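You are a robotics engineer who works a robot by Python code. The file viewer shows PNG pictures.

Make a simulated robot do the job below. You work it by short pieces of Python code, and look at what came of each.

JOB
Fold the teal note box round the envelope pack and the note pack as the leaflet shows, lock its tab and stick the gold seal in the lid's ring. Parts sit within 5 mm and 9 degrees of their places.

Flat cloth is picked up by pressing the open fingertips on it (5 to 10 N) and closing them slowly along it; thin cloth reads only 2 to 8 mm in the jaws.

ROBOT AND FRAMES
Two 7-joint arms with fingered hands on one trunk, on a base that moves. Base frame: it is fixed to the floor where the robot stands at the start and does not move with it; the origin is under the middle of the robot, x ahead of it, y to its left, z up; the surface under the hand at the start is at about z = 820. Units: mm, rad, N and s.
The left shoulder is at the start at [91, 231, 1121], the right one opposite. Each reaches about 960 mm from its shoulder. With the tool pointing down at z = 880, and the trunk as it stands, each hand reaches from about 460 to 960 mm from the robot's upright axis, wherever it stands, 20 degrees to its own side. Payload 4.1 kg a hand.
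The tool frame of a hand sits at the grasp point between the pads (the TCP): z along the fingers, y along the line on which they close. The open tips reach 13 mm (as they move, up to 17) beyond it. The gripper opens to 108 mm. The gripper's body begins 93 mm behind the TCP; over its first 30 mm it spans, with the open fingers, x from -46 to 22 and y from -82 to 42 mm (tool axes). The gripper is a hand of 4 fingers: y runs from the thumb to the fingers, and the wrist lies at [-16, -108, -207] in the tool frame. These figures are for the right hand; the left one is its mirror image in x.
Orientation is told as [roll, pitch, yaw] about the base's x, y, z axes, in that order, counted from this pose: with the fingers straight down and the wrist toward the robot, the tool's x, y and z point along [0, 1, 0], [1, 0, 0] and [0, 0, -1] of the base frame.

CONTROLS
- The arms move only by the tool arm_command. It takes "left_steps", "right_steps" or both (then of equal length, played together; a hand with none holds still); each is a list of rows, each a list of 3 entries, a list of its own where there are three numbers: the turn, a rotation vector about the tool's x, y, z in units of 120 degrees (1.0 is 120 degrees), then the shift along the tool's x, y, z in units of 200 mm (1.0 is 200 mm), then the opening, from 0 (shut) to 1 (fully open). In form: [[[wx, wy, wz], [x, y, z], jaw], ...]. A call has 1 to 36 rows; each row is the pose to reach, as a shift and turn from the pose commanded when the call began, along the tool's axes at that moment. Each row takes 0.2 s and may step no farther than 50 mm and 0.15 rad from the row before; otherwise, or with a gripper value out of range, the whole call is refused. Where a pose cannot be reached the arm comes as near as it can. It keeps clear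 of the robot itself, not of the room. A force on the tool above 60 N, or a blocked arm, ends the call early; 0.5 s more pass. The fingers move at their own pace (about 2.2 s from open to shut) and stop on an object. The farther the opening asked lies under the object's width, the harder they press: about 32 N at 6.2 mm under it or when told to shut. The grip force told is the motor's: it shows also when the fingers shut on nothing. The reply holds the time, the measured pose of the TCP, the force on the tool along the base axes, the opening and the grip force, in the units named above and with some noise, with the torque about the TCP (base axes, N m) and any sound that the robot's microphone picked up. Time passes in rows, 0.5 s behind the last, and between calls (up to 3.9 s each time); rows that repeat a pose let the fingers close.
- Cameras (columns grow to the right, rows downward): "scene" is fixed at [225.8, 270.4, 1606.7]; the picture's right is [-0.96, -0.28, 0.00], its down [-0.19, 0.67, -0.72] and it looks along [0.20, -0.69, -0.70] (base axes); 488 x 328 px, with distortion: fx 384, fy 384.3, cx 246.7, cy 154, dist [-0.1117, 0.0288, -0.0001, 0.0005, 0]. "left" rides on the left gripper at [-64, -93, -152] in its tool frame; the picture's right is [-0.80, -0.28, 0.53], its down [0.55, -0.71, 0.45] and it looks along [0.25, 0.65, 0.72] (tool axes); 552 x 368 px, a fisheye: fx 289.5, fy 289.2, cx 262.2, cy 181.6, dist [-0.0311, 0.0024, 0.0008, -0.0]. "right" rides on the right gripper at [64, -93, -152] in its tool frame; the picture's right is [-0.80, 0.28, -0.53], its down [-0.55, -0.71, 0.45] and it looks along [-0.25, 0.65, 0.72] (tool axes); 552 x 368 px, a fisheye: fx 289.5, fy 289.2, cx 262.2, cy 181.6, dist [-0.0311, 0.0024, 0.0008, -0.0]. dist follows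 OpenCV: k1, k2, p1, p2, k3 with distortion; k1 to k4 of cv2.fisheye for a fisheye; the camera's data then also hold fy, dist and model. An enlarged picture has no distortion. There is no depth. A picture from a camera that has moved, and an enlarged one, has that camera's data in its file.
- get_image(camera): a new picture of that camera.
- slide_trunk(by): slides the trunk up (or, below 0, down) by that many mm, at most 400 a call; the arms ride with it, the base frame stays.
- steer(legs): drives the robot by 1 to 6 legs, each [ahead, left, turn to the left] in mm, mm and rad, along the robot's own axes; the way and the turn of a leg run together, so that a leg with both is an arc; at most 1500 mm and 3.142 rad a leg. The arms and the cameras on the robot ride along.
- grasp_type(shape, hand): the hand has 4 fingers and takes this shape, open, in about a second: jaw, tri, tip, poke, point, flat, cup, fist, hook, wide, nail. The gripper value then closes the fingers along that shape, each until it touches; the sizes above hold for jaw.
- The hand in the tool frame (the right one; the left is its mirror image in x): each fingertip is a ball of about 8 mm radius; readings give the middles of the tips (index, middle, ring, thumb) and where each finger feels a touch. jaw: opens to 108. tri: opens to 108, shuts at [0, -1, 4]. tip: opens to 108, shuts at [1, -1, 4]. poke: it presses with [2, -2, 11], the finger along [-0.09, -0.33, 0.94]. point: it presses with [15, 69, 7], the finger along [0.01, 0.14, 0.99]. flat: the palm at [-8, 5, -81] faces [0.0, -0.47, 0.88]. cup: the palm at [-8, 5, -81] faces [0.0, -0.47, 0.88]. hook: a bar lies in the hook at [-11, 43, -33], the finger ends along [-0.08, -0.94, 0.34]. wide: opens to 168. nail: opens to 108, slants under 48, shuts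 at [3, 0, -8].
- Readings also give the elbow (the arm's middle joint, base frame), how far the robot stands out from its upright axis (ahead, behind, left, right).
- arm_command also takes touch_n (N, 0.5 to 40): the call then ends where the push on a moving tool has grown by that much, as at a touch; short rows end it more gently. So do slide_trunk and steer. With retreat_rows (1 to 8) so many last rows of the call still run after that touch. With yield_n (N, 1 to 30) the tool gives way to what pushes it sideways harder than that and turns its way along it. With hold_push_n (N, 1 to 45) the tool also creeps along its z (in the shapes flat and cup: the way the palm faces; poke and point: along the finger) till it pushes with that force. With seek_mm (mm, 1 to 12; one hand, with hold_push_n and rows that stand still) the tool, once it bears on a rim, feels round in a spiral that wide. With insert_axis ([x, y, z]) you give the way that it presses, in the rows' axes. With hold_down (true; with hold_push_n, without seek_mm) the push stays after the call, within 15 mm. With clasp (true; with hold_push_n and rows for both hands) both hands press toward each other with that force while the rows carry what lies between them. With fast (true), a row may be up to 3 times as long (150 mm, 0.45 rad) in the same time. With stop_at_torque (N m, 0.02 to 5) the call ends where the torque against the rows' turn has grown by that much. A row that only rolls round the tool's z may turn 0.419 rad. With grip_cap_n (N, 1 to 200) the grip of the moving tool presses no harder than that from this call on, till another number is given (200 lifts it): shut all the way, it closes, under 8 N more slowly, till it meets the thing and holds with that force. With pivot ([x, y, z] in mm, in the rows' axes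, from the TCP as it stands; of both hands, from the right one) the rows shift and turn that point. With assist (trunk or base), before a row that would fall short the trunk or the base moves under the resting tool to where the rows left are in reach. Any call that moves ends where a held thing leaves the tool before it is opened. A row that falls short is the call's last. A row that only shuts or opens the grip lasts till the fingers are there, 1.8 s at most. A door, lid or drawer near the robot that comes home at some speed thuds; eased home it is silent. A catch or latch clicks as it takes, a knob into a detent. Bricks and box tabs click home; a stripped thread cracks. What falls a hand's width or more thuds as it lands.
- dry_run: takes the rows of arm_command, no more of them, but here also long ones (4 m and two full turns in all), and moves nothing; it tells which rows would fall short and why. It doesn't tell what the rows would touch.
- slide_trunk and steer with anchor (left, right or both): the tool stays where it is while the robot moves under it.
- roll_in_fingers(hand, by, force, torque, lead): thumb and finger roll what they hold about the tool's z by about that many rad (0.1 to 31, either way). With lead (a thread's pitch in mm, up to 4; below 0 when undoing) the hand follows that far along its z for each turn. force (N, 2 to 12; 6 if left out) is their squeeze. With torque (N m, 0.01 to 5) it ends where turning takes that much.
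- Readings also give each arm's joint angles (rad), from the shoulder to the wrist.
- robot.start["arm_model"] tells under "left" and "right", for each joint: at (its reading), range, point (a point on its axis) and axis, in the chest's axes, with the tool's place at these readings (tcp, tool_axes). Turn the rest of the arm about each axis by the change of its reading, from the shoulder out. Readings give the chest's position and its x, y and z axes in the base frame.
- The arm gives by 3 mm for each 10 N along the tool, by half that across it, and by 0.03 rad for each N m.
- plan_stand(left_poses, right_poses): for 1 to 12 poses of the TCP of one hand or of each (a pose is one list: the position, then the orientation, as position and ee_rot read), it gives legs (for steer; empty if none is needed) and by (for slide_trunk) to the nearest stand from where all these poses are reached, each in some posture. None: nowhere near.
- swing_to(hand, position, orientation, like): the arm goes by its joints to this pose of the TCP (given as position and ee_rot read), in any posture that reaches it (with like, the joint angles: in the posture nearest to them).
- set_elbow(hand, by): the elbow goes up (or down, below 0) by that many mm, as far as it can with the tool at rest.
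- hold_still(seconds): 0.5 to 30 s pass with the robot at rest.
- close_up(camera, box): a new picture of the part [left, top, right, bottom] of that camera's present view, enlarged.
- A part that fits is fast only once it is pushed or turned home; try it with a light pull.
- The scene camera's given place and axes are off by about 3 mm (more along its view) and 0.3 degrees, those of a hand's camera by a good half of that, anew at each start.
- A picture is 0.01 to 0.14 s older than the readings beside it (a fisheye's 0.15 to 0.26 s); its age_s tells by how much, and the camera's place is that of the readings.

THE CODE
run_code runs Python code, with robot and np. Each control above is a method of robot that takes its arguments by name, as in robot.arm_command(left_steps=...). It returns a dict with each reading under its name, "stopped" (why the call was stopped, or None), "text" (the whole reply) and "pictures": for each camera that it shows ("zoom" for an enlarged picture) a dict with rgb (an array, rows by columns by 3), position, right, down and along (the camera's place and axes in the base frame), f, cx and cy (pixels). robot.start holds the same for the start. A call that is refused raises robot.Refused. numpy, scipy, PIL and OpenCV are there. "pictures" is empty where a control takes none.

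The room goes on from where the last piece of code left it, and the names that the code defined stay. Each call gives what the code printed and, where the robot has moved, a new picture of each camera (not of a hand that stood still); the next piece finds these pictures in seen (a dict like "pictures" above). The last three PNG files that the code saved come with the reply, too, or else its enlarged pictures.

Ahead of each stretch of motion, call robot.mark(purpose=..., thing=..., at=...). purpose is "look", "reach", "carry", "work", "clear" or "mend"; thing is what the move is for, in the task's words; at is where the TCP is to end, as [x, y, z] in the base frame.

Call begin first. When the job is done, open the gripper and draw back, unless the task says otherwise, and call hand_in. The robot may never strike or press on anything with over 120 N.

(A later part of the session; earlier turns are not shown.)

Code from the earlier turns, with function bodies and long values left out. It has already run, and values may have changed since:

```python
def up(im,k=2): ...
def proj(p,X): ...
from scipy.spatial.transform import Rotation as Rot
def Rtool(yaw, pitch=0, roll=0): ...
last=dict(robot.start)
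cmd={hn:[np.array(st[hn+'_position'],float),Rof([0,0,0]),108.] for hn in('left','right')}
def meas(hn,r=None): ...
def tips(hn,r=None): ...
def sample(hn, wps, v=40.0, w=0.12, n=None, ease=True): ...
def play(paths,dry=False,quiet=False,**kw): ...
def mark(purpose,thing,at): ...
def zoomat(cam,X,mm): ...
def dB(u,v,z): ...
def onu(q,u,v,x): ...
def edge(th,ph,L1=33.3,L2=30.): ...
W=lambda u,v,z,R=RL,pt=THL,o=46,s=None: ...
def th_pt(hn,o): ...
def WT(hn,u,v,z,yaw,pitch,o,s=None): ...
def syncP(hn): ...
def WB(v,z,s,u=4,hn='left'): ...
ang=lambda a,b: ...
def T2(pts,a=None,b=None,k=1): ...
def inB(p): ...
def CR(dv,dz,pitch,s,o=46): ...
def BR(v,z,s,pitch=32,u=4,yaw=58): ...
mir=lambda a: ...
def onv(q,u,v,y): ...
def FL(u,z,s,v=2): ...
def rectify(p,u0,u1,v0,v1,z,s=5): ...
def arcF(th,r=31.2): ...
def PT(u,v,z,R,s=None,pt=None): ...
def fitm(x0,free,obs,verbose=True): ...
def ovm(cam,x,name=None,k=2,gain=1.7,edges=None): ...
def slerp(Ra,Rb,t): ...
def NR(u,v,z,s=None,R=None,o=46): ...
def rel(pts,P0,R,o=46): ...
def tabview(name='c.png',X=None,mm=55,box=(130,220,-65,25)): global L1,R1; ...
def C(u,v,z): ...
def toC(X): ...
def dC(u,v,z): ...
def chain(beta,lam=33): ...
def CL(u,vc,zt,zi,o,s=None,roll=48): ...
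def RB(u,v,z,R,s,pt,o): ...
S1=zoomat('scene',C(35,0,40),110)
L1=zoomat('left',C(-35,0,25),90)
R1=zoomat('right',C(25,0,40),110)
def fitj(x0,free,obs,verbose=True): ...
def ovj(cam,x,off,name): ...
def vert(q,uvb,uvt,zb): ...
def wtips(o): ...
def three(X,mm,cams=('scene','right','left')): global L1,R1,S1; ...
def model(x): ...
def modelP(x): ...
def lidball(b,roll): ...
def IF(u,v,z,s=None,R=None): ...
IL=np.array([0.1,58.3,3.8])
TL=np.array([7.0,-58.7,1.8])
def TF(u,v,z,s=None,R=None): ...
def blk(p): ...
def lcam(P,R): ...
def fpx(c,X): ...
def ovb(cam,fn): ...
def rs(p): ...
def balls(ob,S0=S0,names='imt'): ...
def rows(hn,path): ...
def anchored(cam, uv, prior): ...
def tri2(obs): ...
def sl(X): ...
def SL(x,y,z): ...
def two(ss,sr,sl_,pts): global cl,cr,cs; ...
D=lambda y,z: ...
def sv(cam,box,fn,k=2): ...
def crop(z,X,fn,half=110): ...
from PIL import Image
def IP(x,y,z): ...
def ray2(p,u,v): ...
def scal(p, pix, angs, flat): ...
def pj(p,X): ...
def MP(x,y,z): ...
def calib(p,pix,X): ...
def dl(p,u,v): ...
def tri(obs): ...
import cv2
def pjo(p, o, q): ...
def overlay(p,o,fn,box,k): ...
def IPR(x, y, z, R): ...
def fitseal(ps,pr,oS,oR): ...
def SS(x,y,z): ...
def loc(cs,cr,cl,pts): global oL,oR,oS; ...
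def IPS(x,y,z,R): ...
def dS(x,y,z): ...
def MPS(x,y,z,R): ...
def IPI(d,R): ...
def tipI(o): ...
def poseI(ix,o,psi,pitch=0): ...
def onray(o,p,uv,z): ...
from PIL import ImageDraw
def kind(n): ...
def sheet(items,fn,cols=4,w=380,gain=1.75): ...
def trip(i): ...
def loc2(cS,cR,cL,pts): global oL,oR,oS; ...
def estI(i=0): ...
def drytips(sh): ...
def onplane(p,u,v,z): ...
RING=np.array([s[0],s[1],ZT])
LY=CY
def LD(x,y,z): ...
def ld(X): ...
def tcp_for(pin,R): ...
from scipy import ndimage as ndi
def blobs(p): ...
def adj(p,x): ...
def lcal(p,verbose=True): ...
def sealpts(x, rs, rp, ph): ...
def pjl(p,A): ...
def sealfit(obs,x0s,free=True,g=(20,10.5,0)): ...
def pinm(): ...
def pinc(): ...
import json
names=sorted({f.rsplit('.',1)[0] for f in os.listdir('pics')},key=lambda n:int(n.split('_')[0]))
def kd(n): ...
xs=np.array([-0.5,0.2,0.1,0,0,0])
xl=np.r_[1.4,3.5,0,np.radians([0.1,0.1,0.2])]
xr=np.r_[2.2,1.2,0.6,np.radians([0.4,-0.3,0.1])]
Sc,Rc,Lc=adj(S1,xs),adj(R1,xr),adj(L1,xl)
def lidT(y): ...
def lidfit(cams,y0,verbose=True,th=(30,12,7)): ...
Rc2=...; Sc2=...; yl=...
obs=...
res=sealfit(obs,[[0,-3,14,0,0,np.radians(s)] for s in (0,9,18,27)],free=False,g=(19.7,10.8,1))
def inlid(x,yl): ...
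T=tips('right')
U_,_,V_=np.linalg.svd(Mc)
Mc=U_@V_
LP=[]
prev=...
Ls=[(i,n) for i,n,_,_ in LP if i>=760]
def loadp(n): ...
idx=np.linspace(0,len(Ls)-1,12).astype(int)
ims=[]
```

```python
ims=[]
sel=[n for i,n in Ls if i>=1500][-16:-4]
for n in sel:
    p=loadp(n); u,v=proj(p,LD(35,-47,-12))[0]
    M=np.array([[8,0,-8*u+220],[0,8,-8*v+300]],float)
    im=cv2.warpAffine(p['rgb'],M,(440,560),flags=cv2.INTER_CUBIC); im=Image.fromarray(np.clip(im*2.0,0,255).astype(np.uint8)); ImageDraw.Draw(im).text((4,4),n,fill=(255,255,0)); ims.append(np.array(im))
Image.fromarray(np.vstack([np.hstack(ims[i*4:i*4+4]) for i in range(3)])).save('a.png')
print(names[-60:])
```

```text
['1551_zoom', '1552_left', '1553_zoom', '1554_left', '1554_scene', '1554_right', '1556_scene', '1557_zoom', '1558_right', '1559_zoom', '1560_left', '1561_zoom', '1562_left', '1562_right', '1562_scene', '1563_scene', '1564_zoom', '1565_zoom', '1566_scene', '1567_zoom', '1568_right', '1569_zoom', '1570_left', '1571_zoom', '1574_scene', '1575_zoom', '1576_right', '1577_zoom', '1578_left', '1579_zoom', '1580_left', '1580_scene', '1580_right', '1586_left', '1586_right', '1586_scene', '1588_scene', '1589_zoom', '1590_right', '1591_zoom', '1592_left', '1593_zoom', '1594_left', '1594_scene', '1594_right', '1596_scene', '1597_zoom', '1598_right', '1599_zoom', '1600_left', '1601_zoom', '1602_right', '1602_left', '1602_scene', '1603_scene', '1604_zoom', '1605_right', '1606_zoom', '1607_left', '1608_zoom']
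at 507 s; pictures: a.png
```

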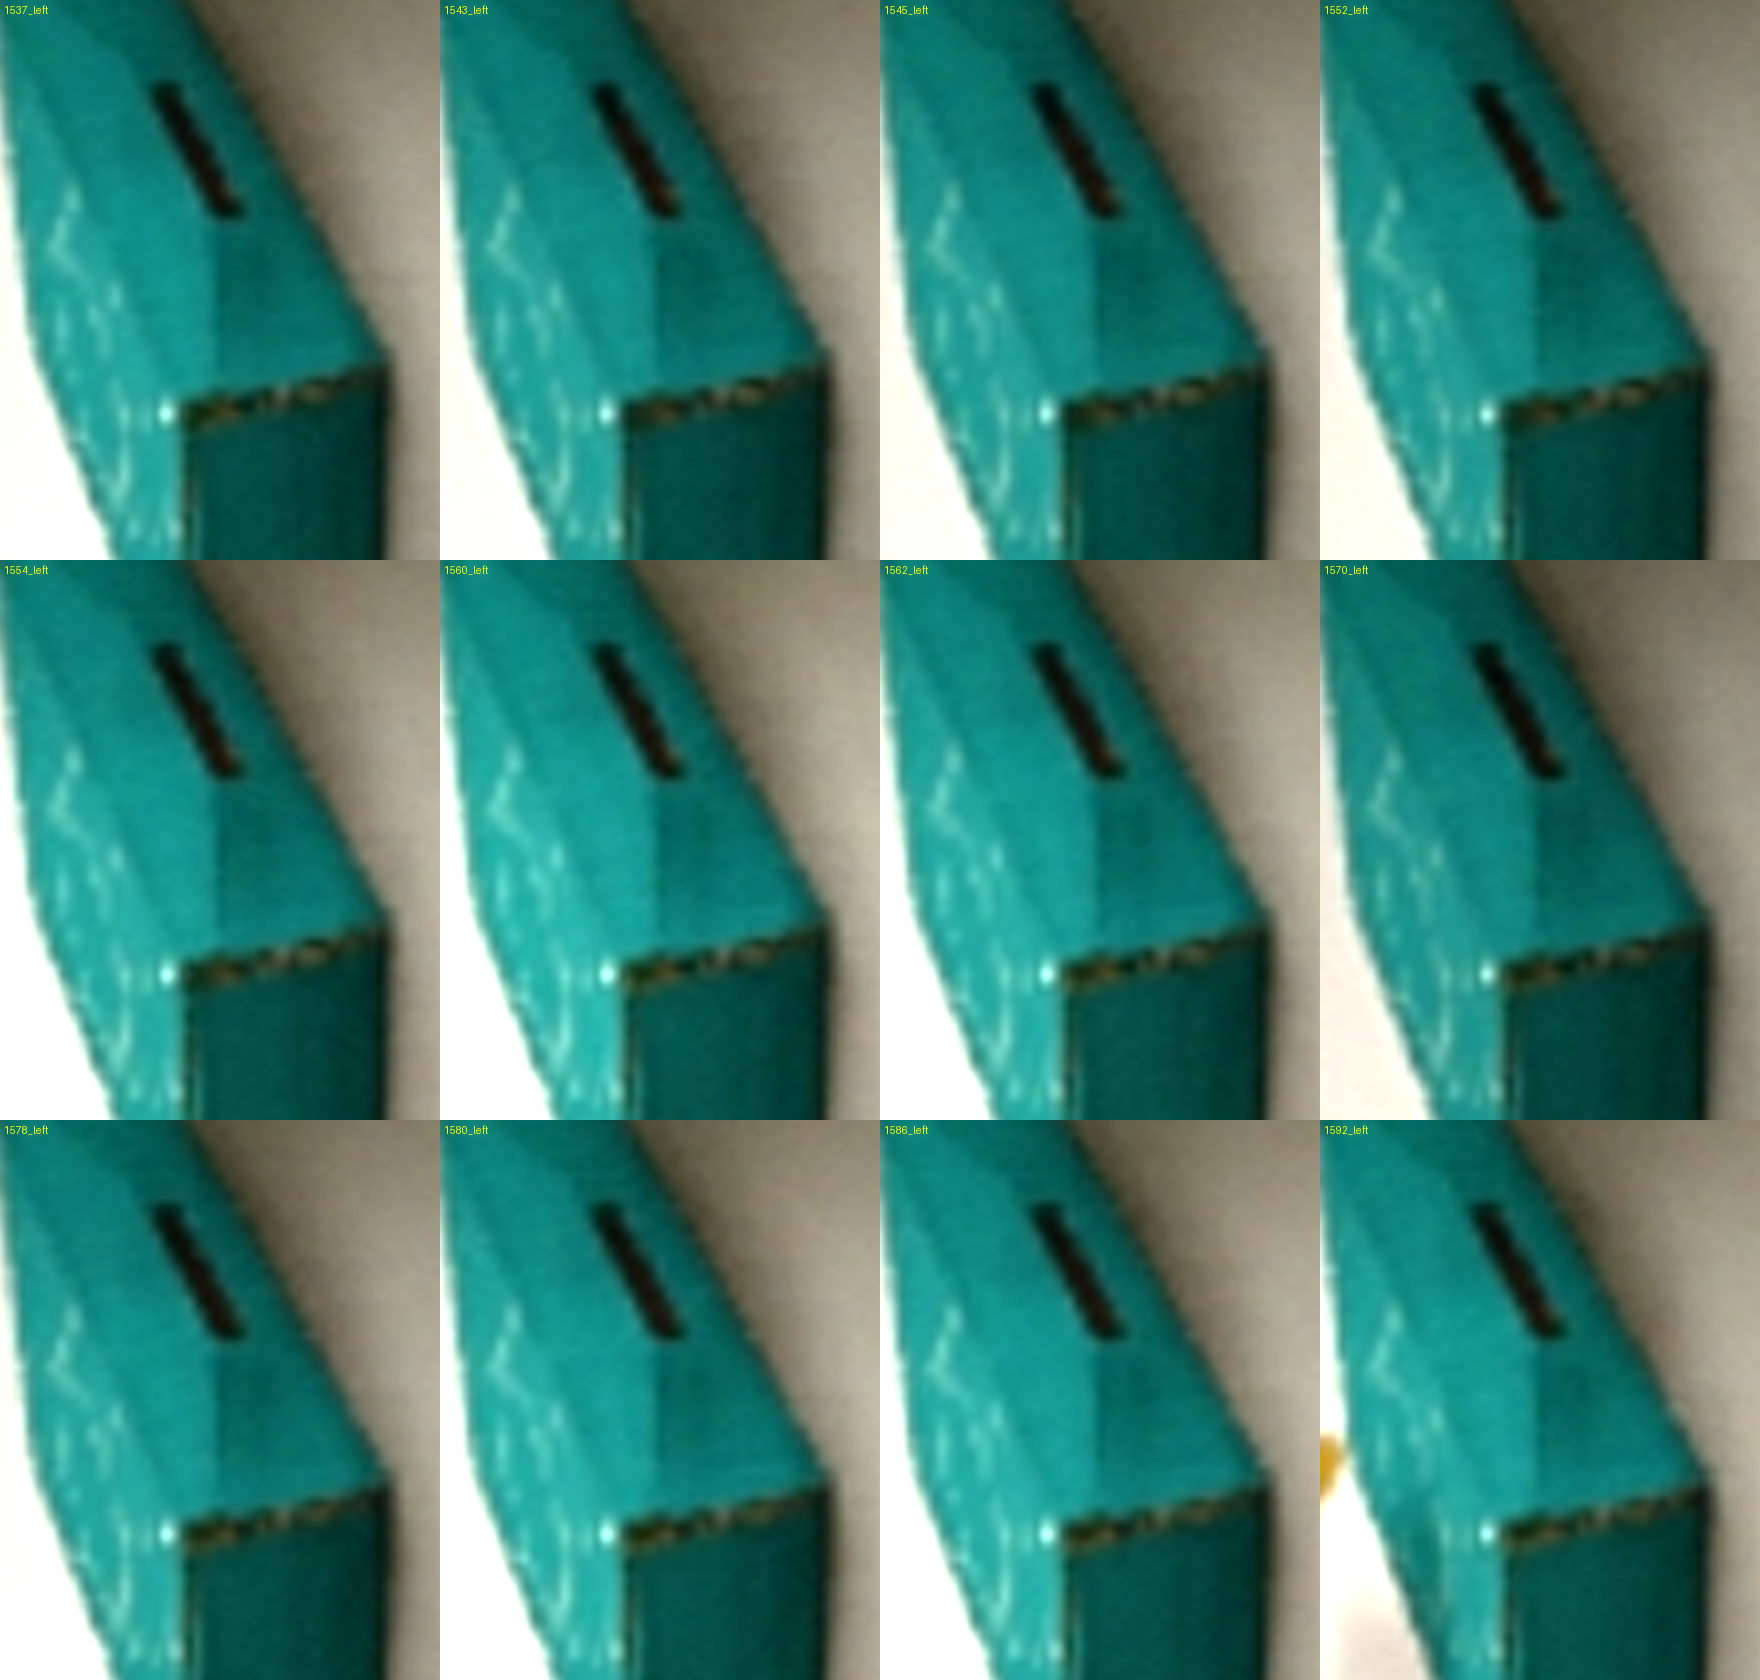

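```python
X,e=tri([ray2(Sc2,356,602),ray2(Rc2,137,178),ray2(Lc,706,724)]); print('wallLF',np.round(ld(X),1),e)
o,d=ray2(Lc,388,45); o2=ld(o); d2=ld(o+d)-o2; print('wallRF',np.round(o2+d2*(-45-o2[1])/d2[1],1))
RWL=[R_ for i,n,P_,R_ in LP if i==666][0]; RLP=[R_ for i,n,P_,R_ in LP if i==714][0]
print(np.degrees(Rot.from_matrix(RWL.T@cmd['left'][1]).magnitude()),np.degrees(Rot.from_matrix(RWL.T@RLP).magnitude()))
Rl0=cmd['left'][1]
wl_=[(LD(95,-125,24),slerp(Rl0,RWL,0.5),104,22),(LD(12,-96,-9),RWL,104,18),(LD(0.5,-78,-18.5),RWL,104,7),(LD(0.5,-63,-18),RWL,104,2.5)]
Rc9=Rtool(LY+19,-29,0)
off=pinc()-pinm()
wr_=[(tcp_for(LD(*(np.array([-1.1,16.2,19.4])+off*[0.8,1,1])),Rc9),Rc9,0,1.0)]
pl=sample('left',wl_,w=0.06); pr=sample('right',wr_,w=0.02); print(len(pl),len(pr))
play({'left':pl,'right':pr},dry=True)
```

```text
wallLF [ 66.6 -43.5  -2.3] 0.5632531028575368
wallRF [-58.8 -45.   -1.4]
13.864743073821874 10.746032051738574
22 8
every row is in reach
left fingertips at the last pose, as now bent (base frame): [[231.0, -495.0, 838.0], [225.0, -420.0, 874.0], [229.0, -417.0, 893.0], [289.0, -393.0, 839.0]]
right fingertips at the last pose, as now bent (base frame): [[329.0, -485.0, 871.0], [348.0, -501.0, 932.0], [346.0, -519.0, 940.0], [318.0, -484.0, 878.0]]
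at 507 s; pictures: scene
```

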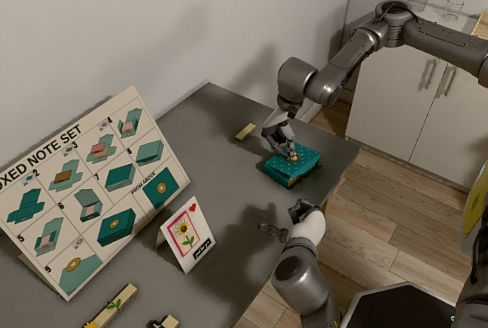

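```python
mark('mend','teal note box front wall',wl_[-1][0])
r=play({'left':pl+[pl[-1]]*2,'right':pr})
def ltips():
    P,R=meas('left'); t=np.array(last['left_fingertips']); return np.round(ld(P+R@t[0]),1),np.round(ld(P+R@t[3]),1)
print(pinm(),pinc(),ltips())
three(LD(0,-20,-3),68)
Sc,Rc,Lc=adj(S1,xs),adj(R1,xr),adj(L1,xl)
yl,(Sc2,Rc2)=lidfit([Sc,Rc],yl)
```

```text
t 512.6 stopped None
left [255.9, -443.4, 837.5] rot [  56.4   -2.7 -118.4] F [-0.6, 0.1, -0.1] T [0.01, -0.01, -0.04] open 101.3 grip 0.1
   tips [[0.2, 59.7, 4.2], [10.6, -3.2, -51.3], [26.9, -8.1, -59.9], [6.9, -58.9, 3.3]] cmd-meas [ 0.2 -0.6  0.8]
right [324.9, -486.4, 877.7] rot [  0.3  28.7 -12.2] F [-0.1, -0.2, 0.8] T [-0.02, -0.02, 0.02] open 1.0 grip 4.6
   tips [[1.9, 6.9, 3.6], [-8.7, -2.6, -61.2], [-27.1, -5.7, -68.8], [1.1, -5.8, 3.5]] cmd-meas [-2.5 -2.8  0.5]
  > left_mean force: [-0.65, 0.46, -0.23]
  > left_touch: [[4.4, 65.0, 7.4], -, -, -]
  > right_mean force: [0.52, -0.29, 0.76]
  > right_touch: [[2.2, 2.6, 6.9], -, -, [2.4, -0.3, 4.6]]
  > left joints allow a turn about the tool's z of: [3.491, -1.222]
  > right joints allow a turn about the tool's z of: [2.094, -2.443]
[-0.4 16.9 19.1] [-4.1 16.2 19.6] (array([-58.6, -57.6, -18.2]), array([ 60.1, -59.3, -17.7]))
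lid [ 0.6  2.6  0.4 -1.  12.4  0.1] offs [ 0.  -0.  -0.  -0.8  0.1  0.4] n [25, 20] rms 0.71
at 513 s; pictures: scene, right, left, a.png, b.png, c.png
```

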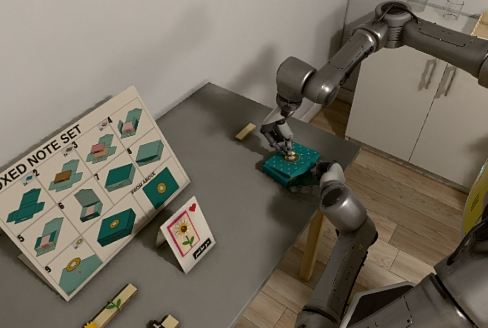

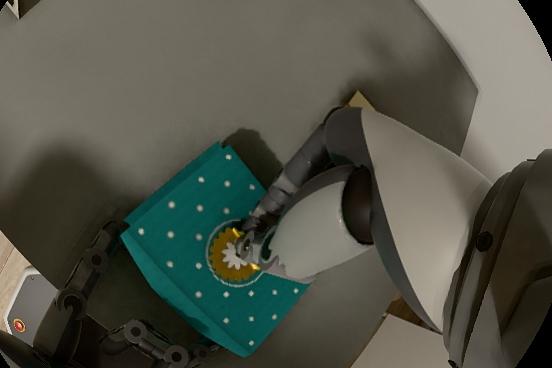

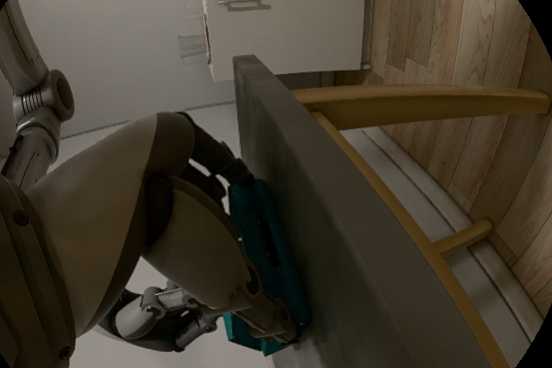

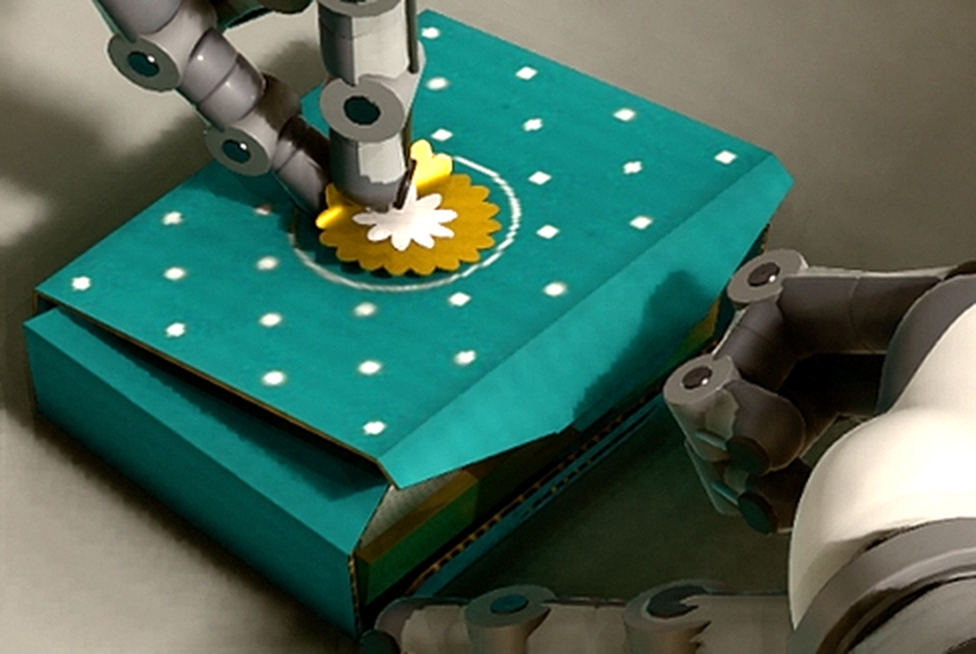

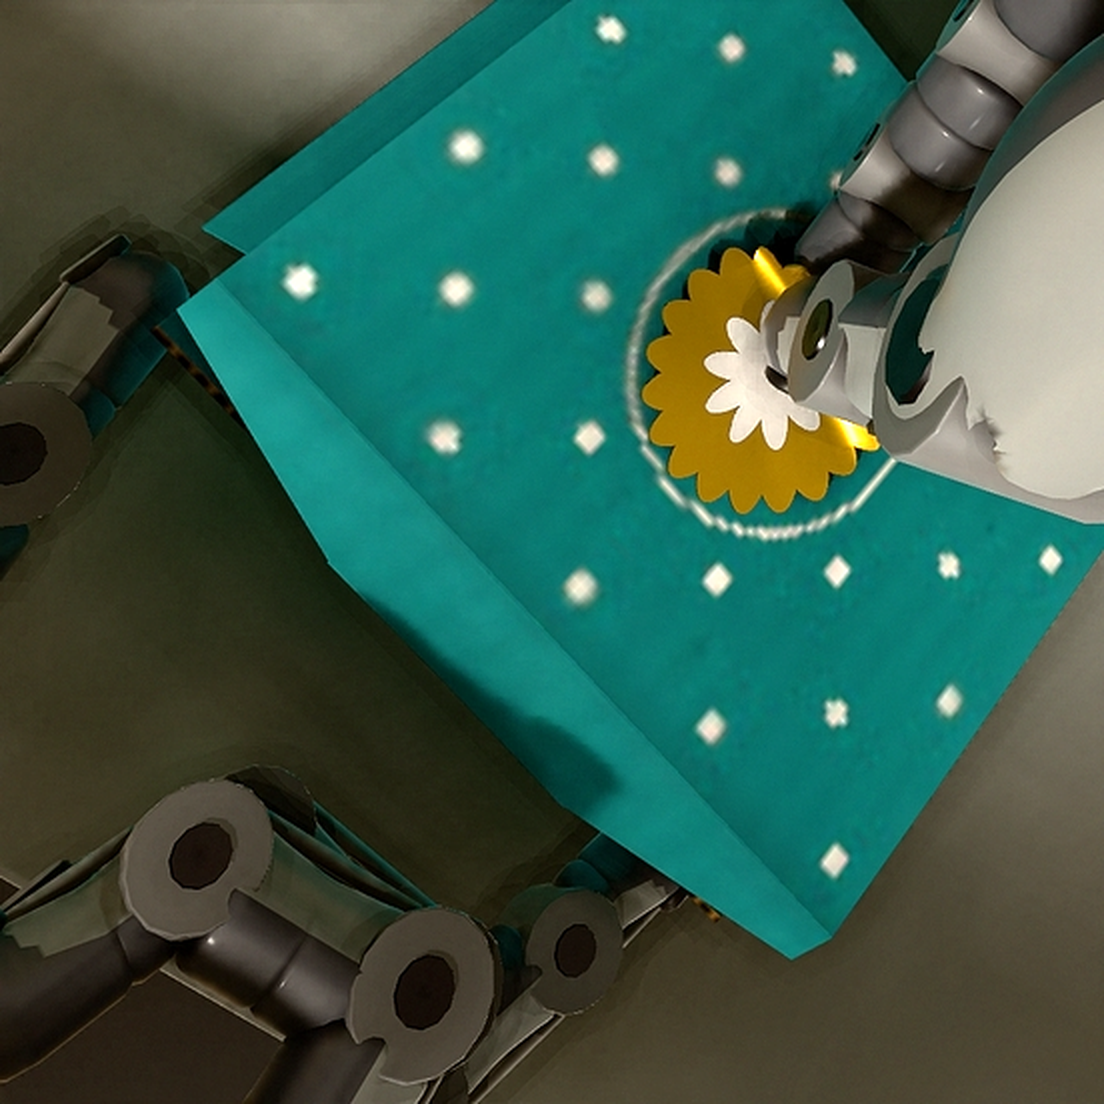

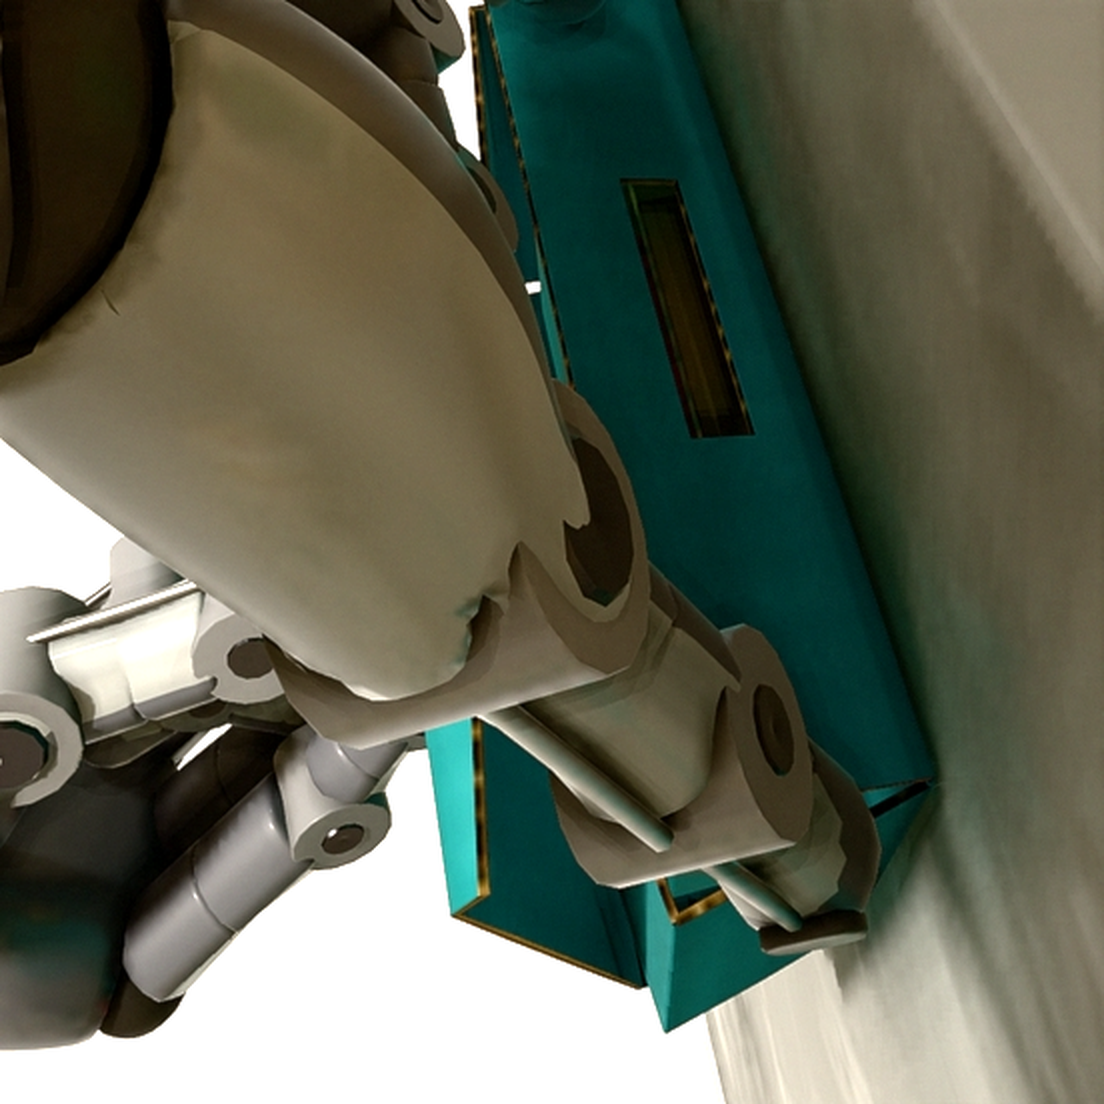

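```python
def tipsof(p,show=None):
    im=up(p['rgb'],2).astype(float); r_,g_,b_=im[...,0],im[...,1],im[...,2]
    gold=(r_>55)&(b_<0.42*r_)&(g_>0.45*r_)&(g_<1.02*r_)
    gold=ndi.binary_opening(gold,iterations=2)
    lab,n=ndi.label(gold); k=np.argmax(ndi.sum(gold,lab,range(1,n+1)))+1; G=lab==k
    hull=np.zeros(G.shape,np.uint8); cv2.fillConvexPoly(hull,cv2.convexHull(np.argwhere(G)[:,::-1].astype(np.int32)),1)
    wh=(b_>0.6*np.percentile(b_[hull>0],97))&(r_>0.9*b_)&(ndi.binary_erosion(hull>0,iterations=6))&(r_>80)
    lab,n=ndi.label(ndi.binary_opening(wh,iterations=1)); k=np.argmax(ndi.sum(wh,lab,range(1,n+1)))+1; Wm=lab==k
    teal=(g_>1.5*r_)|(r_+g_+b_<60)
    out=[]
    for M,nb in ((ndi.binary_fill_holes(G|Wm),None),(Wm,G)):
        c=max(cv2.findContours(M.astype(np.uint8),cv2.RETR_EXTERNAL,cv2.CHAIN_APPROX_NONE)[0],key=len)[:,0].astype(float)
        out.append(c)
    return out,G,Wm,teal
def outline(x,g=(19.7,10.8,1)): return sealpts(x,*g)
def autotips(p,x,g=(19.7,10.8,1)):
    (co,cw),G,Wm,teal=tipsof(p)
    Rm=sealpts(x,*g)[2]; n=Rm[:,2]; res=[]
    for c,r0,dn in ((co,g[0],5),(cw,g[1],9)):
        Q=[]
        for u,v in c:
            o,d=ray2(p,u,v); o2=ld(o); d2=ld(o+d)-o2; Q.append(Rm.T@(o2+d2*((x[:3]-o2)@n)/(d2@n)-x[:3]))
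        Q=np.array(Q); rr=ndi.gaussian_filter1d(np.hypot(Q[:,0],Q[:,1]),2,mode='wrap'); an=np.degrees(np.arctan2(Q[:,1],Q[:,0])); pts=[]
        for i in range(len(c)):
            near=np.abs((an-an[i]+180)%360-180)<dn*1.6
            if rr[i]>=rr[near].max() and abs(rr[i]-r0)<2.5 and rr[i]-rr[near].min()>0.8:
                top=near&(rr>rr[i]-0.5); a=np.radians(an[i]+np.mean((an[top]-an[i]+180)%360-180))
                pts.append((np.degrees(a+x[5])%360,pj(p,LD(*(x[:3]+Rm@[rr[i]*np.cos(a),rr[i]*np.sin(a),0])))))
        res.append(pts)
    return res
def sealmeas(cams,x0,yl,az=(150,372),g=(19.7,10.8,1),n_it=2,draw=True):
    x=np.array(x0,float)
    for it in range(n_it):
        obs=[]
        for p in cams:
            a,b=autotips(p,x,g); ok=lambda t:(az[0]<=t<=az[1]) or (az[0]<=t+360<=az[1])
            obs.append((p,[u for t,u in a if ok(t)],[u for t,u in b if ok(t)],1))
        res=sealfit(obs,[x+[0,0,0,0,0,np.radians(s)] for s in (0,-12,12,18)],free=False,g=g); x=res[0][1]
    print('n',[(len(o[1]),len(o[2])) for o in obs],'rms',round(res[0][2],2),'centre',np.round(x[:3],1),'in lid: centre,tilt,az,spin',inlid(x,yl))
    if draw:
        ims=[]
        for p,a,b,_ in obs:
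            im=Image.fromarray(up(np.clip(p['rgb']*1.75,0,255).astype(np.uint8),2)); d=ImageDraw.Draw(im); A,B_,_=sealpts(x,*g)
            for u,v in list(a)+list(b): d.ellipse([u-3,v-3,u+3,v+3],outline=(255,0,0))
            for u,v in pjl(p,np.r_[A,B_]): d.ellipse([u-1.5,v-1.5,u+1.5,v+1.5],fill=(0,0,255))
            u,v=pj(p,LD(*x[:3])); s=np.linalg.norm(pjl(p,A)-[u,v],axis=1).max()*1.4; ims.append(np.array(im.crop((u-s,v-s,u+s,v+s)).resize((600,600),Image.LANCZOS)))
        Image.fromarray(np.hstack(ims)).save('d.png')
    return x
o,d=ray2(Rc2,720,918); o2=ld(o); d2=ld(o+d)-o2; print('frontR',np.round(o2+d2*(-4-o2[2])/d2[2],1))
o,d=ray2(Rc2,160,335); o2=ld(o); d2=ld(o+d)-o2; print('front near L',np.round(o2+d2*(-4-o2[2])/d2[2],1))
S2,R2=adj(zoomat('scene',LD(0,3,12),42),xs),adj(zoomat('right',LD(0,3,12),42),xr)
yl2,(S2,R2)=lidfit([S2,R2],yl)
xsl=sealmeas([S2,R2],[0.5,3,13,-0.1,-0.1,0],yl2)
```

```text
frontR [-62.1 -54.7  -4. ]
front near L [ 59.6 -57.4  -4. ]
lid [ 0.6  2.6  0.2 -0.9 12.3  0.2] offs [ 0.  -0.  -0.  -0.8  0.1  0.2] n [22, 10] rms 1.08
n [(11, 6), (12, 7)] rms 4.78 centre [ 1.3  2.2 13.4] in lid: centre,tilt,az,spin (array([ 1.6, -2.1,  2.8]), np.float64(8.2), 62, np.float64(-0.0))
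at 513 s; pictures: d.png
```

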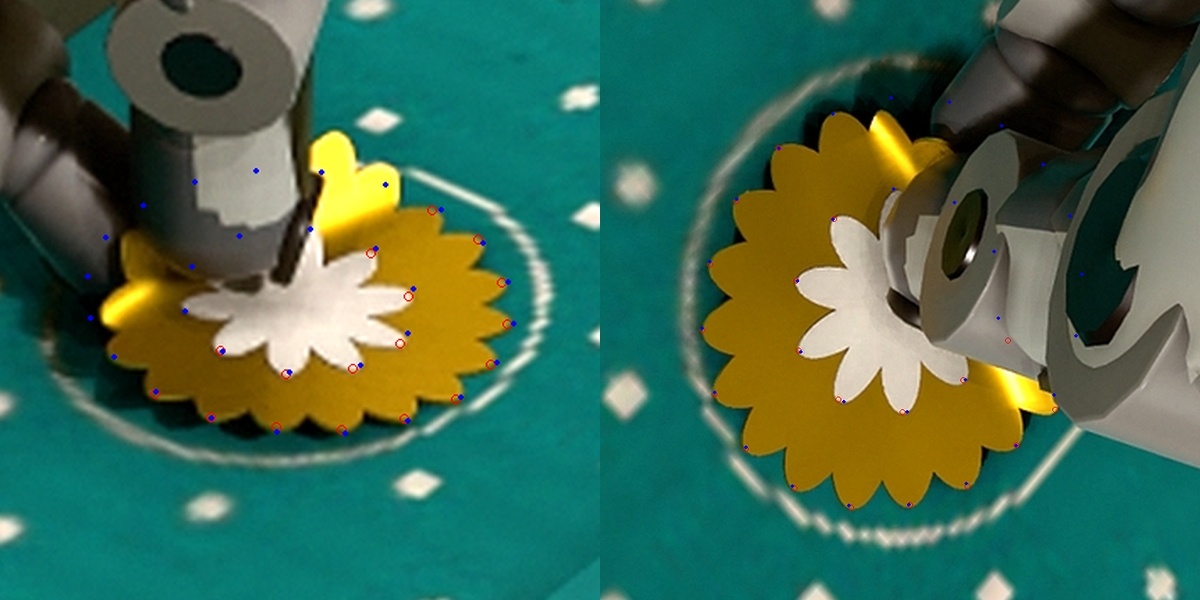

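```python
def boxcorners(p):
    ims=[]
    for X in (LD(62.8,46.8,-36.3),LD(62.8,46.8,0),LD(62.8,-45,-36.3),LD(-62,-46,0)):
        u,v=pj(p,X); s=70; im=Image.fromarray(up(np.clip(p['rgb']*2.6,0,255).astype(np.uint8),2)).crop((u-s,v-s,u+s,v+s)).resize((420,420),Image.BICUBIC); d=ImageDraw.Draw(im)
        for dx,dy in ((0,0),(0,5),(5,0)):
            a,b=(pj(p,X+LD(dx,dy,0)-RING)-[u,v])*3+210; d.ellipse([a-2,b-2,a+2,b+2],fill=(255,0,0) if dx+dy==0 else (255,255,0))
        ims.append(np.array(im))
    return np.hstack(ims)
old=adj(loadp('1604_zoom'),xs); new=adj(zoomat('scene',LD(0,-30,-5),85),xs)
Image.fromarray(np.vstack([boxcorners(old),boxcorners(new)])).save('d.png')
```

```text
at 513 s; pictures: d.png
```

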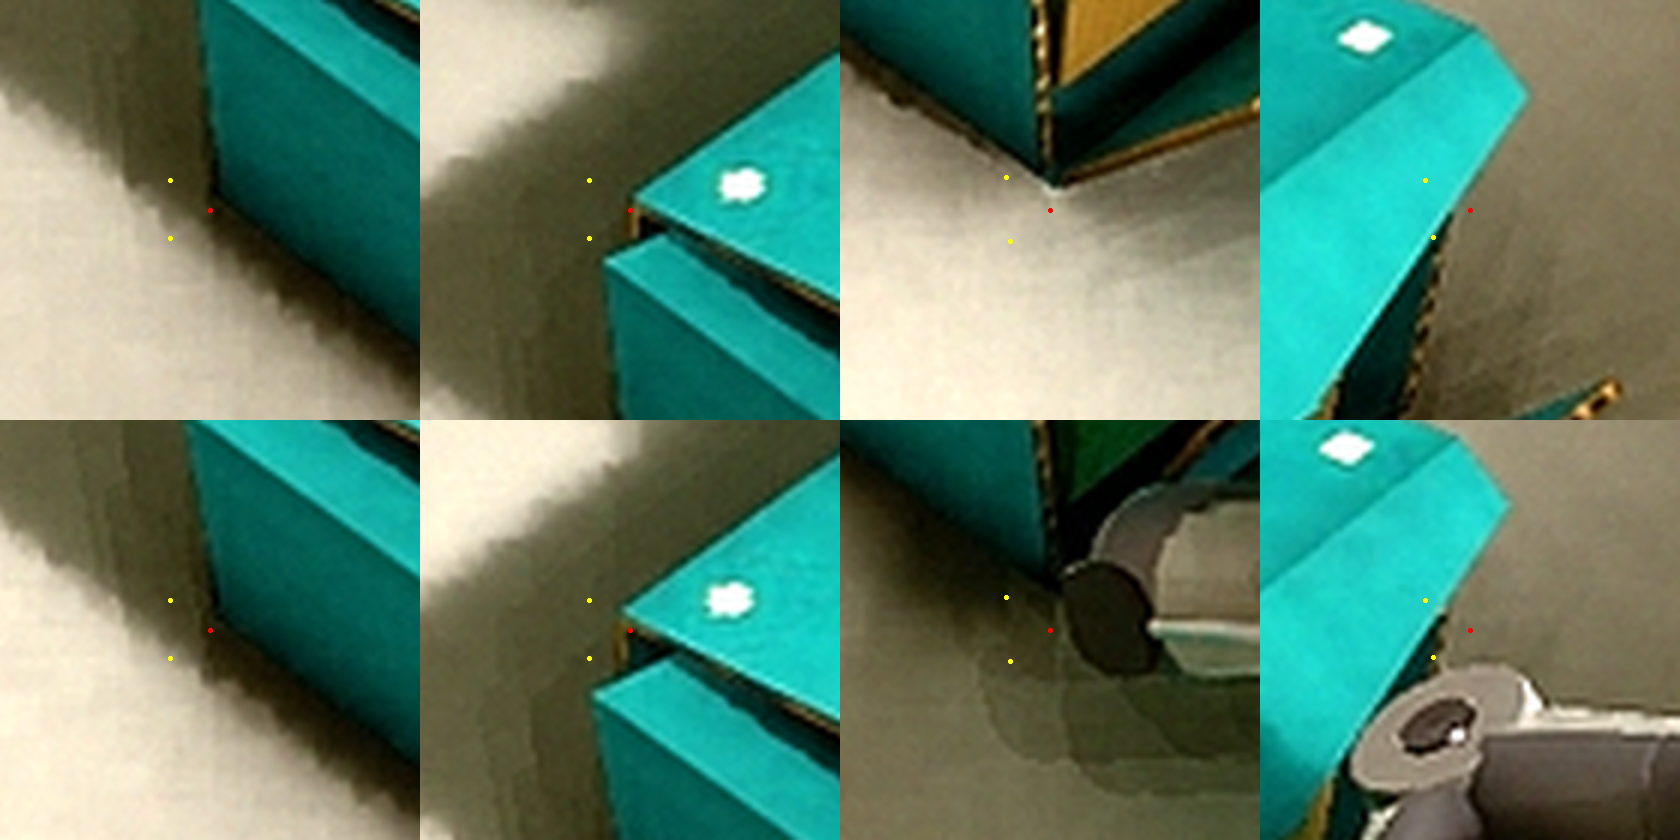

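```python
Pl=cmd['left'][0]; Pr=cmd['right'][0]; Rr=cmd['right'][1]
dL=lambda x,y,z: LD(x,y,z)-RING
pl=sample('left',[(Pl+dL(0,4.6,0.5),RWL,104,1.2)]); pr=sample('right',[(Pr+dL(0,-1.3,-5.6),Rr,0,0.9)])
pr=[(Pr,Rr,0)]*(len(pl)-1)+pr+[pr[-1]]*2
mark('mend','teal note box front wall and lid',pr[-1][0])
r=play({'left':pl,'right':pr})
print(pinm(),pinc(),ltips())
three(LD(0,-20,-8),68)
Sc,Rc,Lc=adj(S1,xs),adj(R1,xr),adj(L1,xl)
yl,(Sc2,Rc2)=lidfit([Sc,Rc],[0,1.5,0,-1,1,0],th=(40,20,10,7))
```

```text
t 515.9 stopped None
left [258.9, -444.6, 838.9] rot [  56.4   -2.7 -118.4] F [-1.1, 0.3, 0.0] T [0.04, -0.01, -0.02] open 100.0 grip 0.0
   tips [[-1.0, 50.5, 6.2], [10.6, -3.2, -51.3], [26.9, -8.1, -59.9], [6.9, -58.9, 3.3]] cmd-meas [ 1.2 -1.8 -0.1]
right [323.5, -485.9, 872.6] rot [  0.5  28.7 -12.1] F [-0.2, 0.4, 2.8] T [0.02, -0.04, -0.03] open 0.0 grip 6.4
   tips [[2.1, 6.1, 4.7], [-8.4, -2.9, -61.7], [-26.9, -4.1, -70.8], [1.1, -5.8, 3.5]] cmd-meas [-2.2 -2.7 -0. ]
  > left_mean force: [-0.93, 0.02, 0.03]
  > left_touch: [[4.6, 55.8, 11.9], -, -, -]
  > right_mean force: [0.31, 0.27, 2.14]
  > right_touch: [[2.4, 2.6, 7.1], -, -, [0.3, 0.1, 4.8]]
  > left joints allow a turn about the tool's z of: [3.491, -1.222]
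  > right joints allow a turn about the tool's z of: [2.094, -2.443]
[-0.7 15.4 14. ] [-4.1 14.9 14. ] (array([-49. , -53.7, -19.3]), array([ 60.6, -56.1, -16.3]))
lid [ 2.3  3.8  0.2 -2.8  3.3  0.1] offs [ 0.  -0.   0.  -1.   0.8 -1.3] n [23, 20] rms 0.69
at 516 s; pictures: scene, right, left, a.png, b.png, c.png
```

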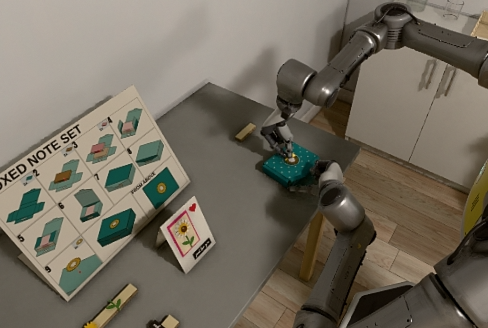

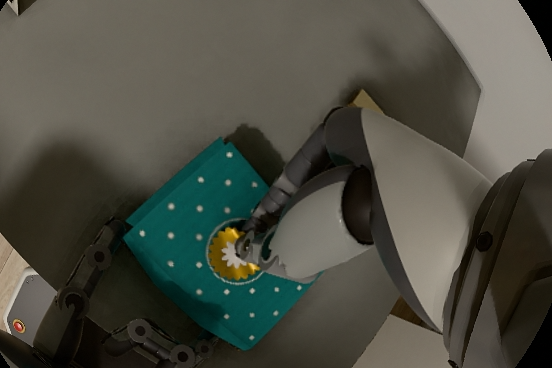

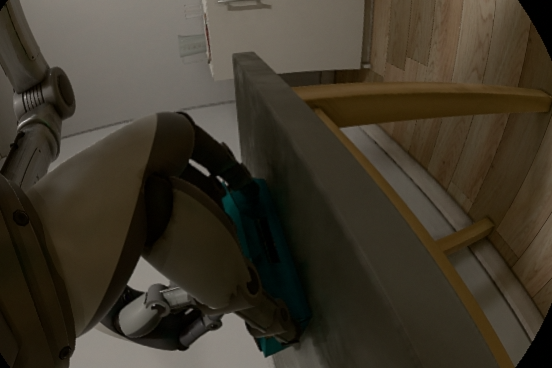

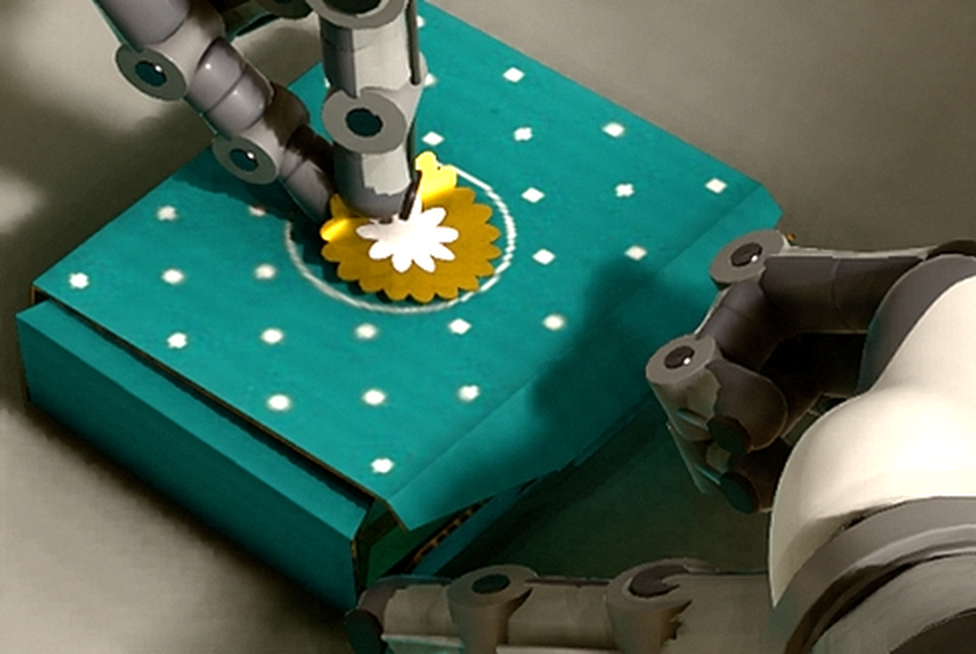

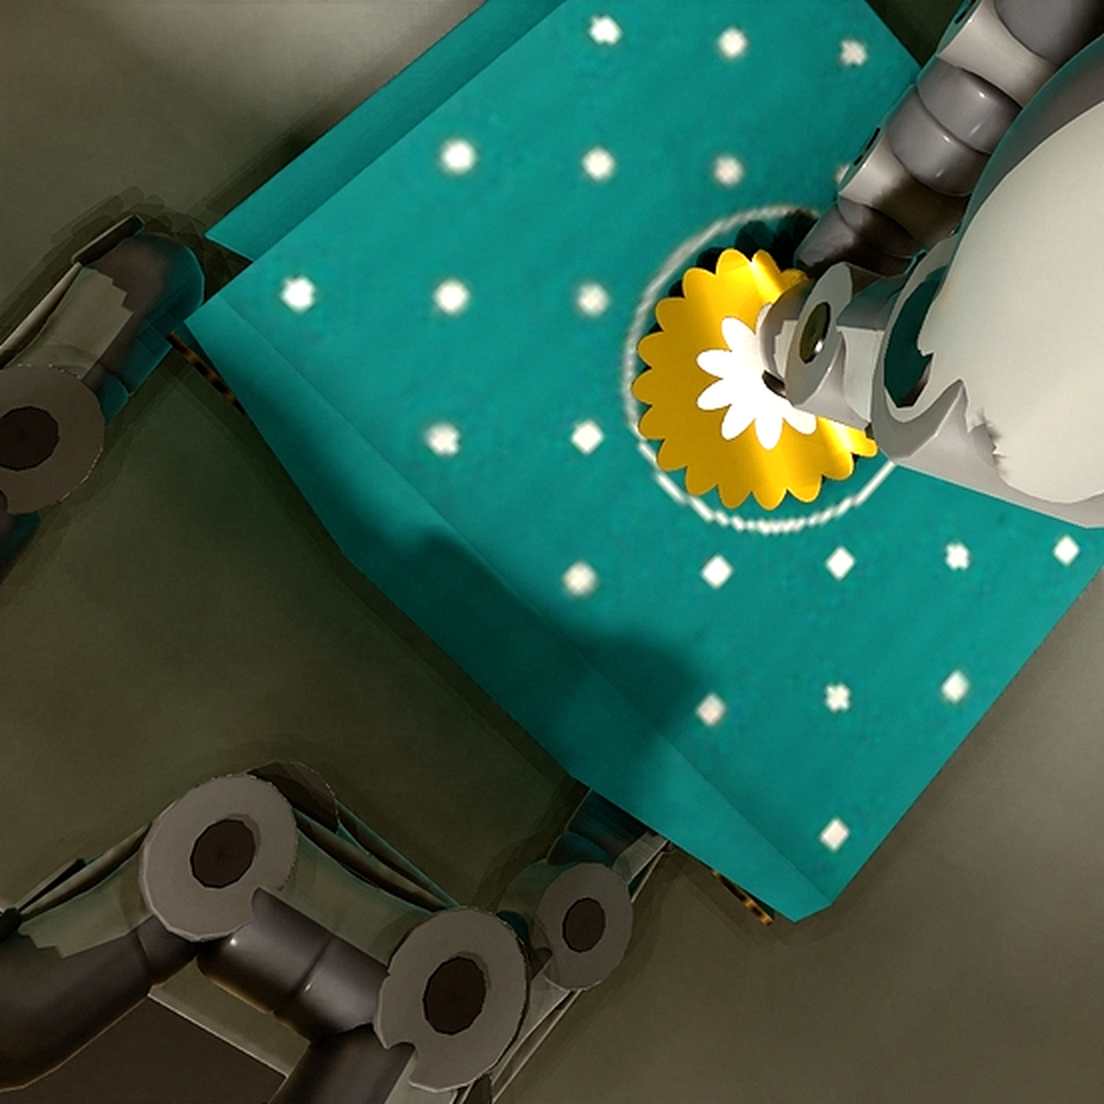

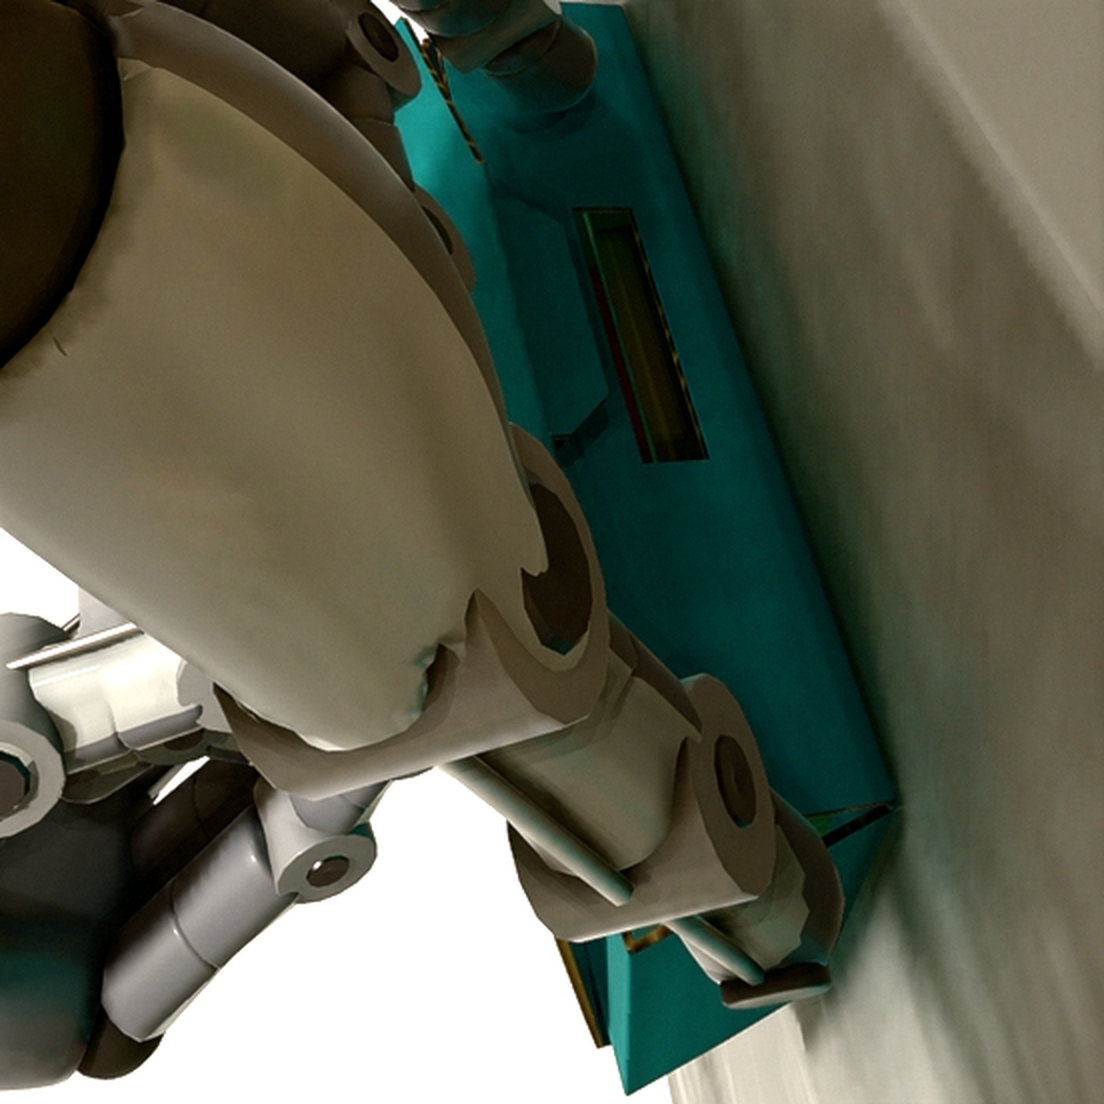

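```python
def T3(*o):
    X,e=tri([ray2(p,*uv) for p,uv in o]); return np.round(ld(X),1),round(e,1)
print('thumb',T3((Sc2,(388,614)),(Rc2,(158,277))))
print('frontR',T3((Sc2,(793,236)),(Rc2,(768,922))))
print('wallLF',T3((Sc2,(352,541)),(Rc2,(206,236))))
print('lipL',T3((Sc2,(409,530)),(Rc2,(186,324))),'lidL',T3((Sc2,(385,500)),(Rc2,(222,294))))
print('lipCL',T3((Sc2,(575,463)),(Rc2,(343,554))))
o,d=ray2(Rc2,168,335); o2=ld(o); d2=ld(o+d)-o2; print('frontL',np.round(o2+d2*(-4-o2[2])/d2[2],1))
three(LD(55,-50,-12),28)
```

```text
thumb (array([ 66.2, -54.1, -16. ]), np.float64(0.3))
frontR (array([-63.7, -49.1,  -3.6]), np.float64(0.2))
wallLF (array([ 66.4, -43.6,  -2.7]), np.float64(0.0))
lipL (array([ 58.9, -51.7,   1.3]), np.float64(0.1)) lidL (array([ 59.2, -45.3,   5.2]), np.float64(0.2))
lipCL (array([ 19.5, -58.8,  -3.9]), np.float64(1.8))
frontL [ 59.1 -55.3  -4. ]
at 516 s; pictures: a.png, b.png, c.png
```

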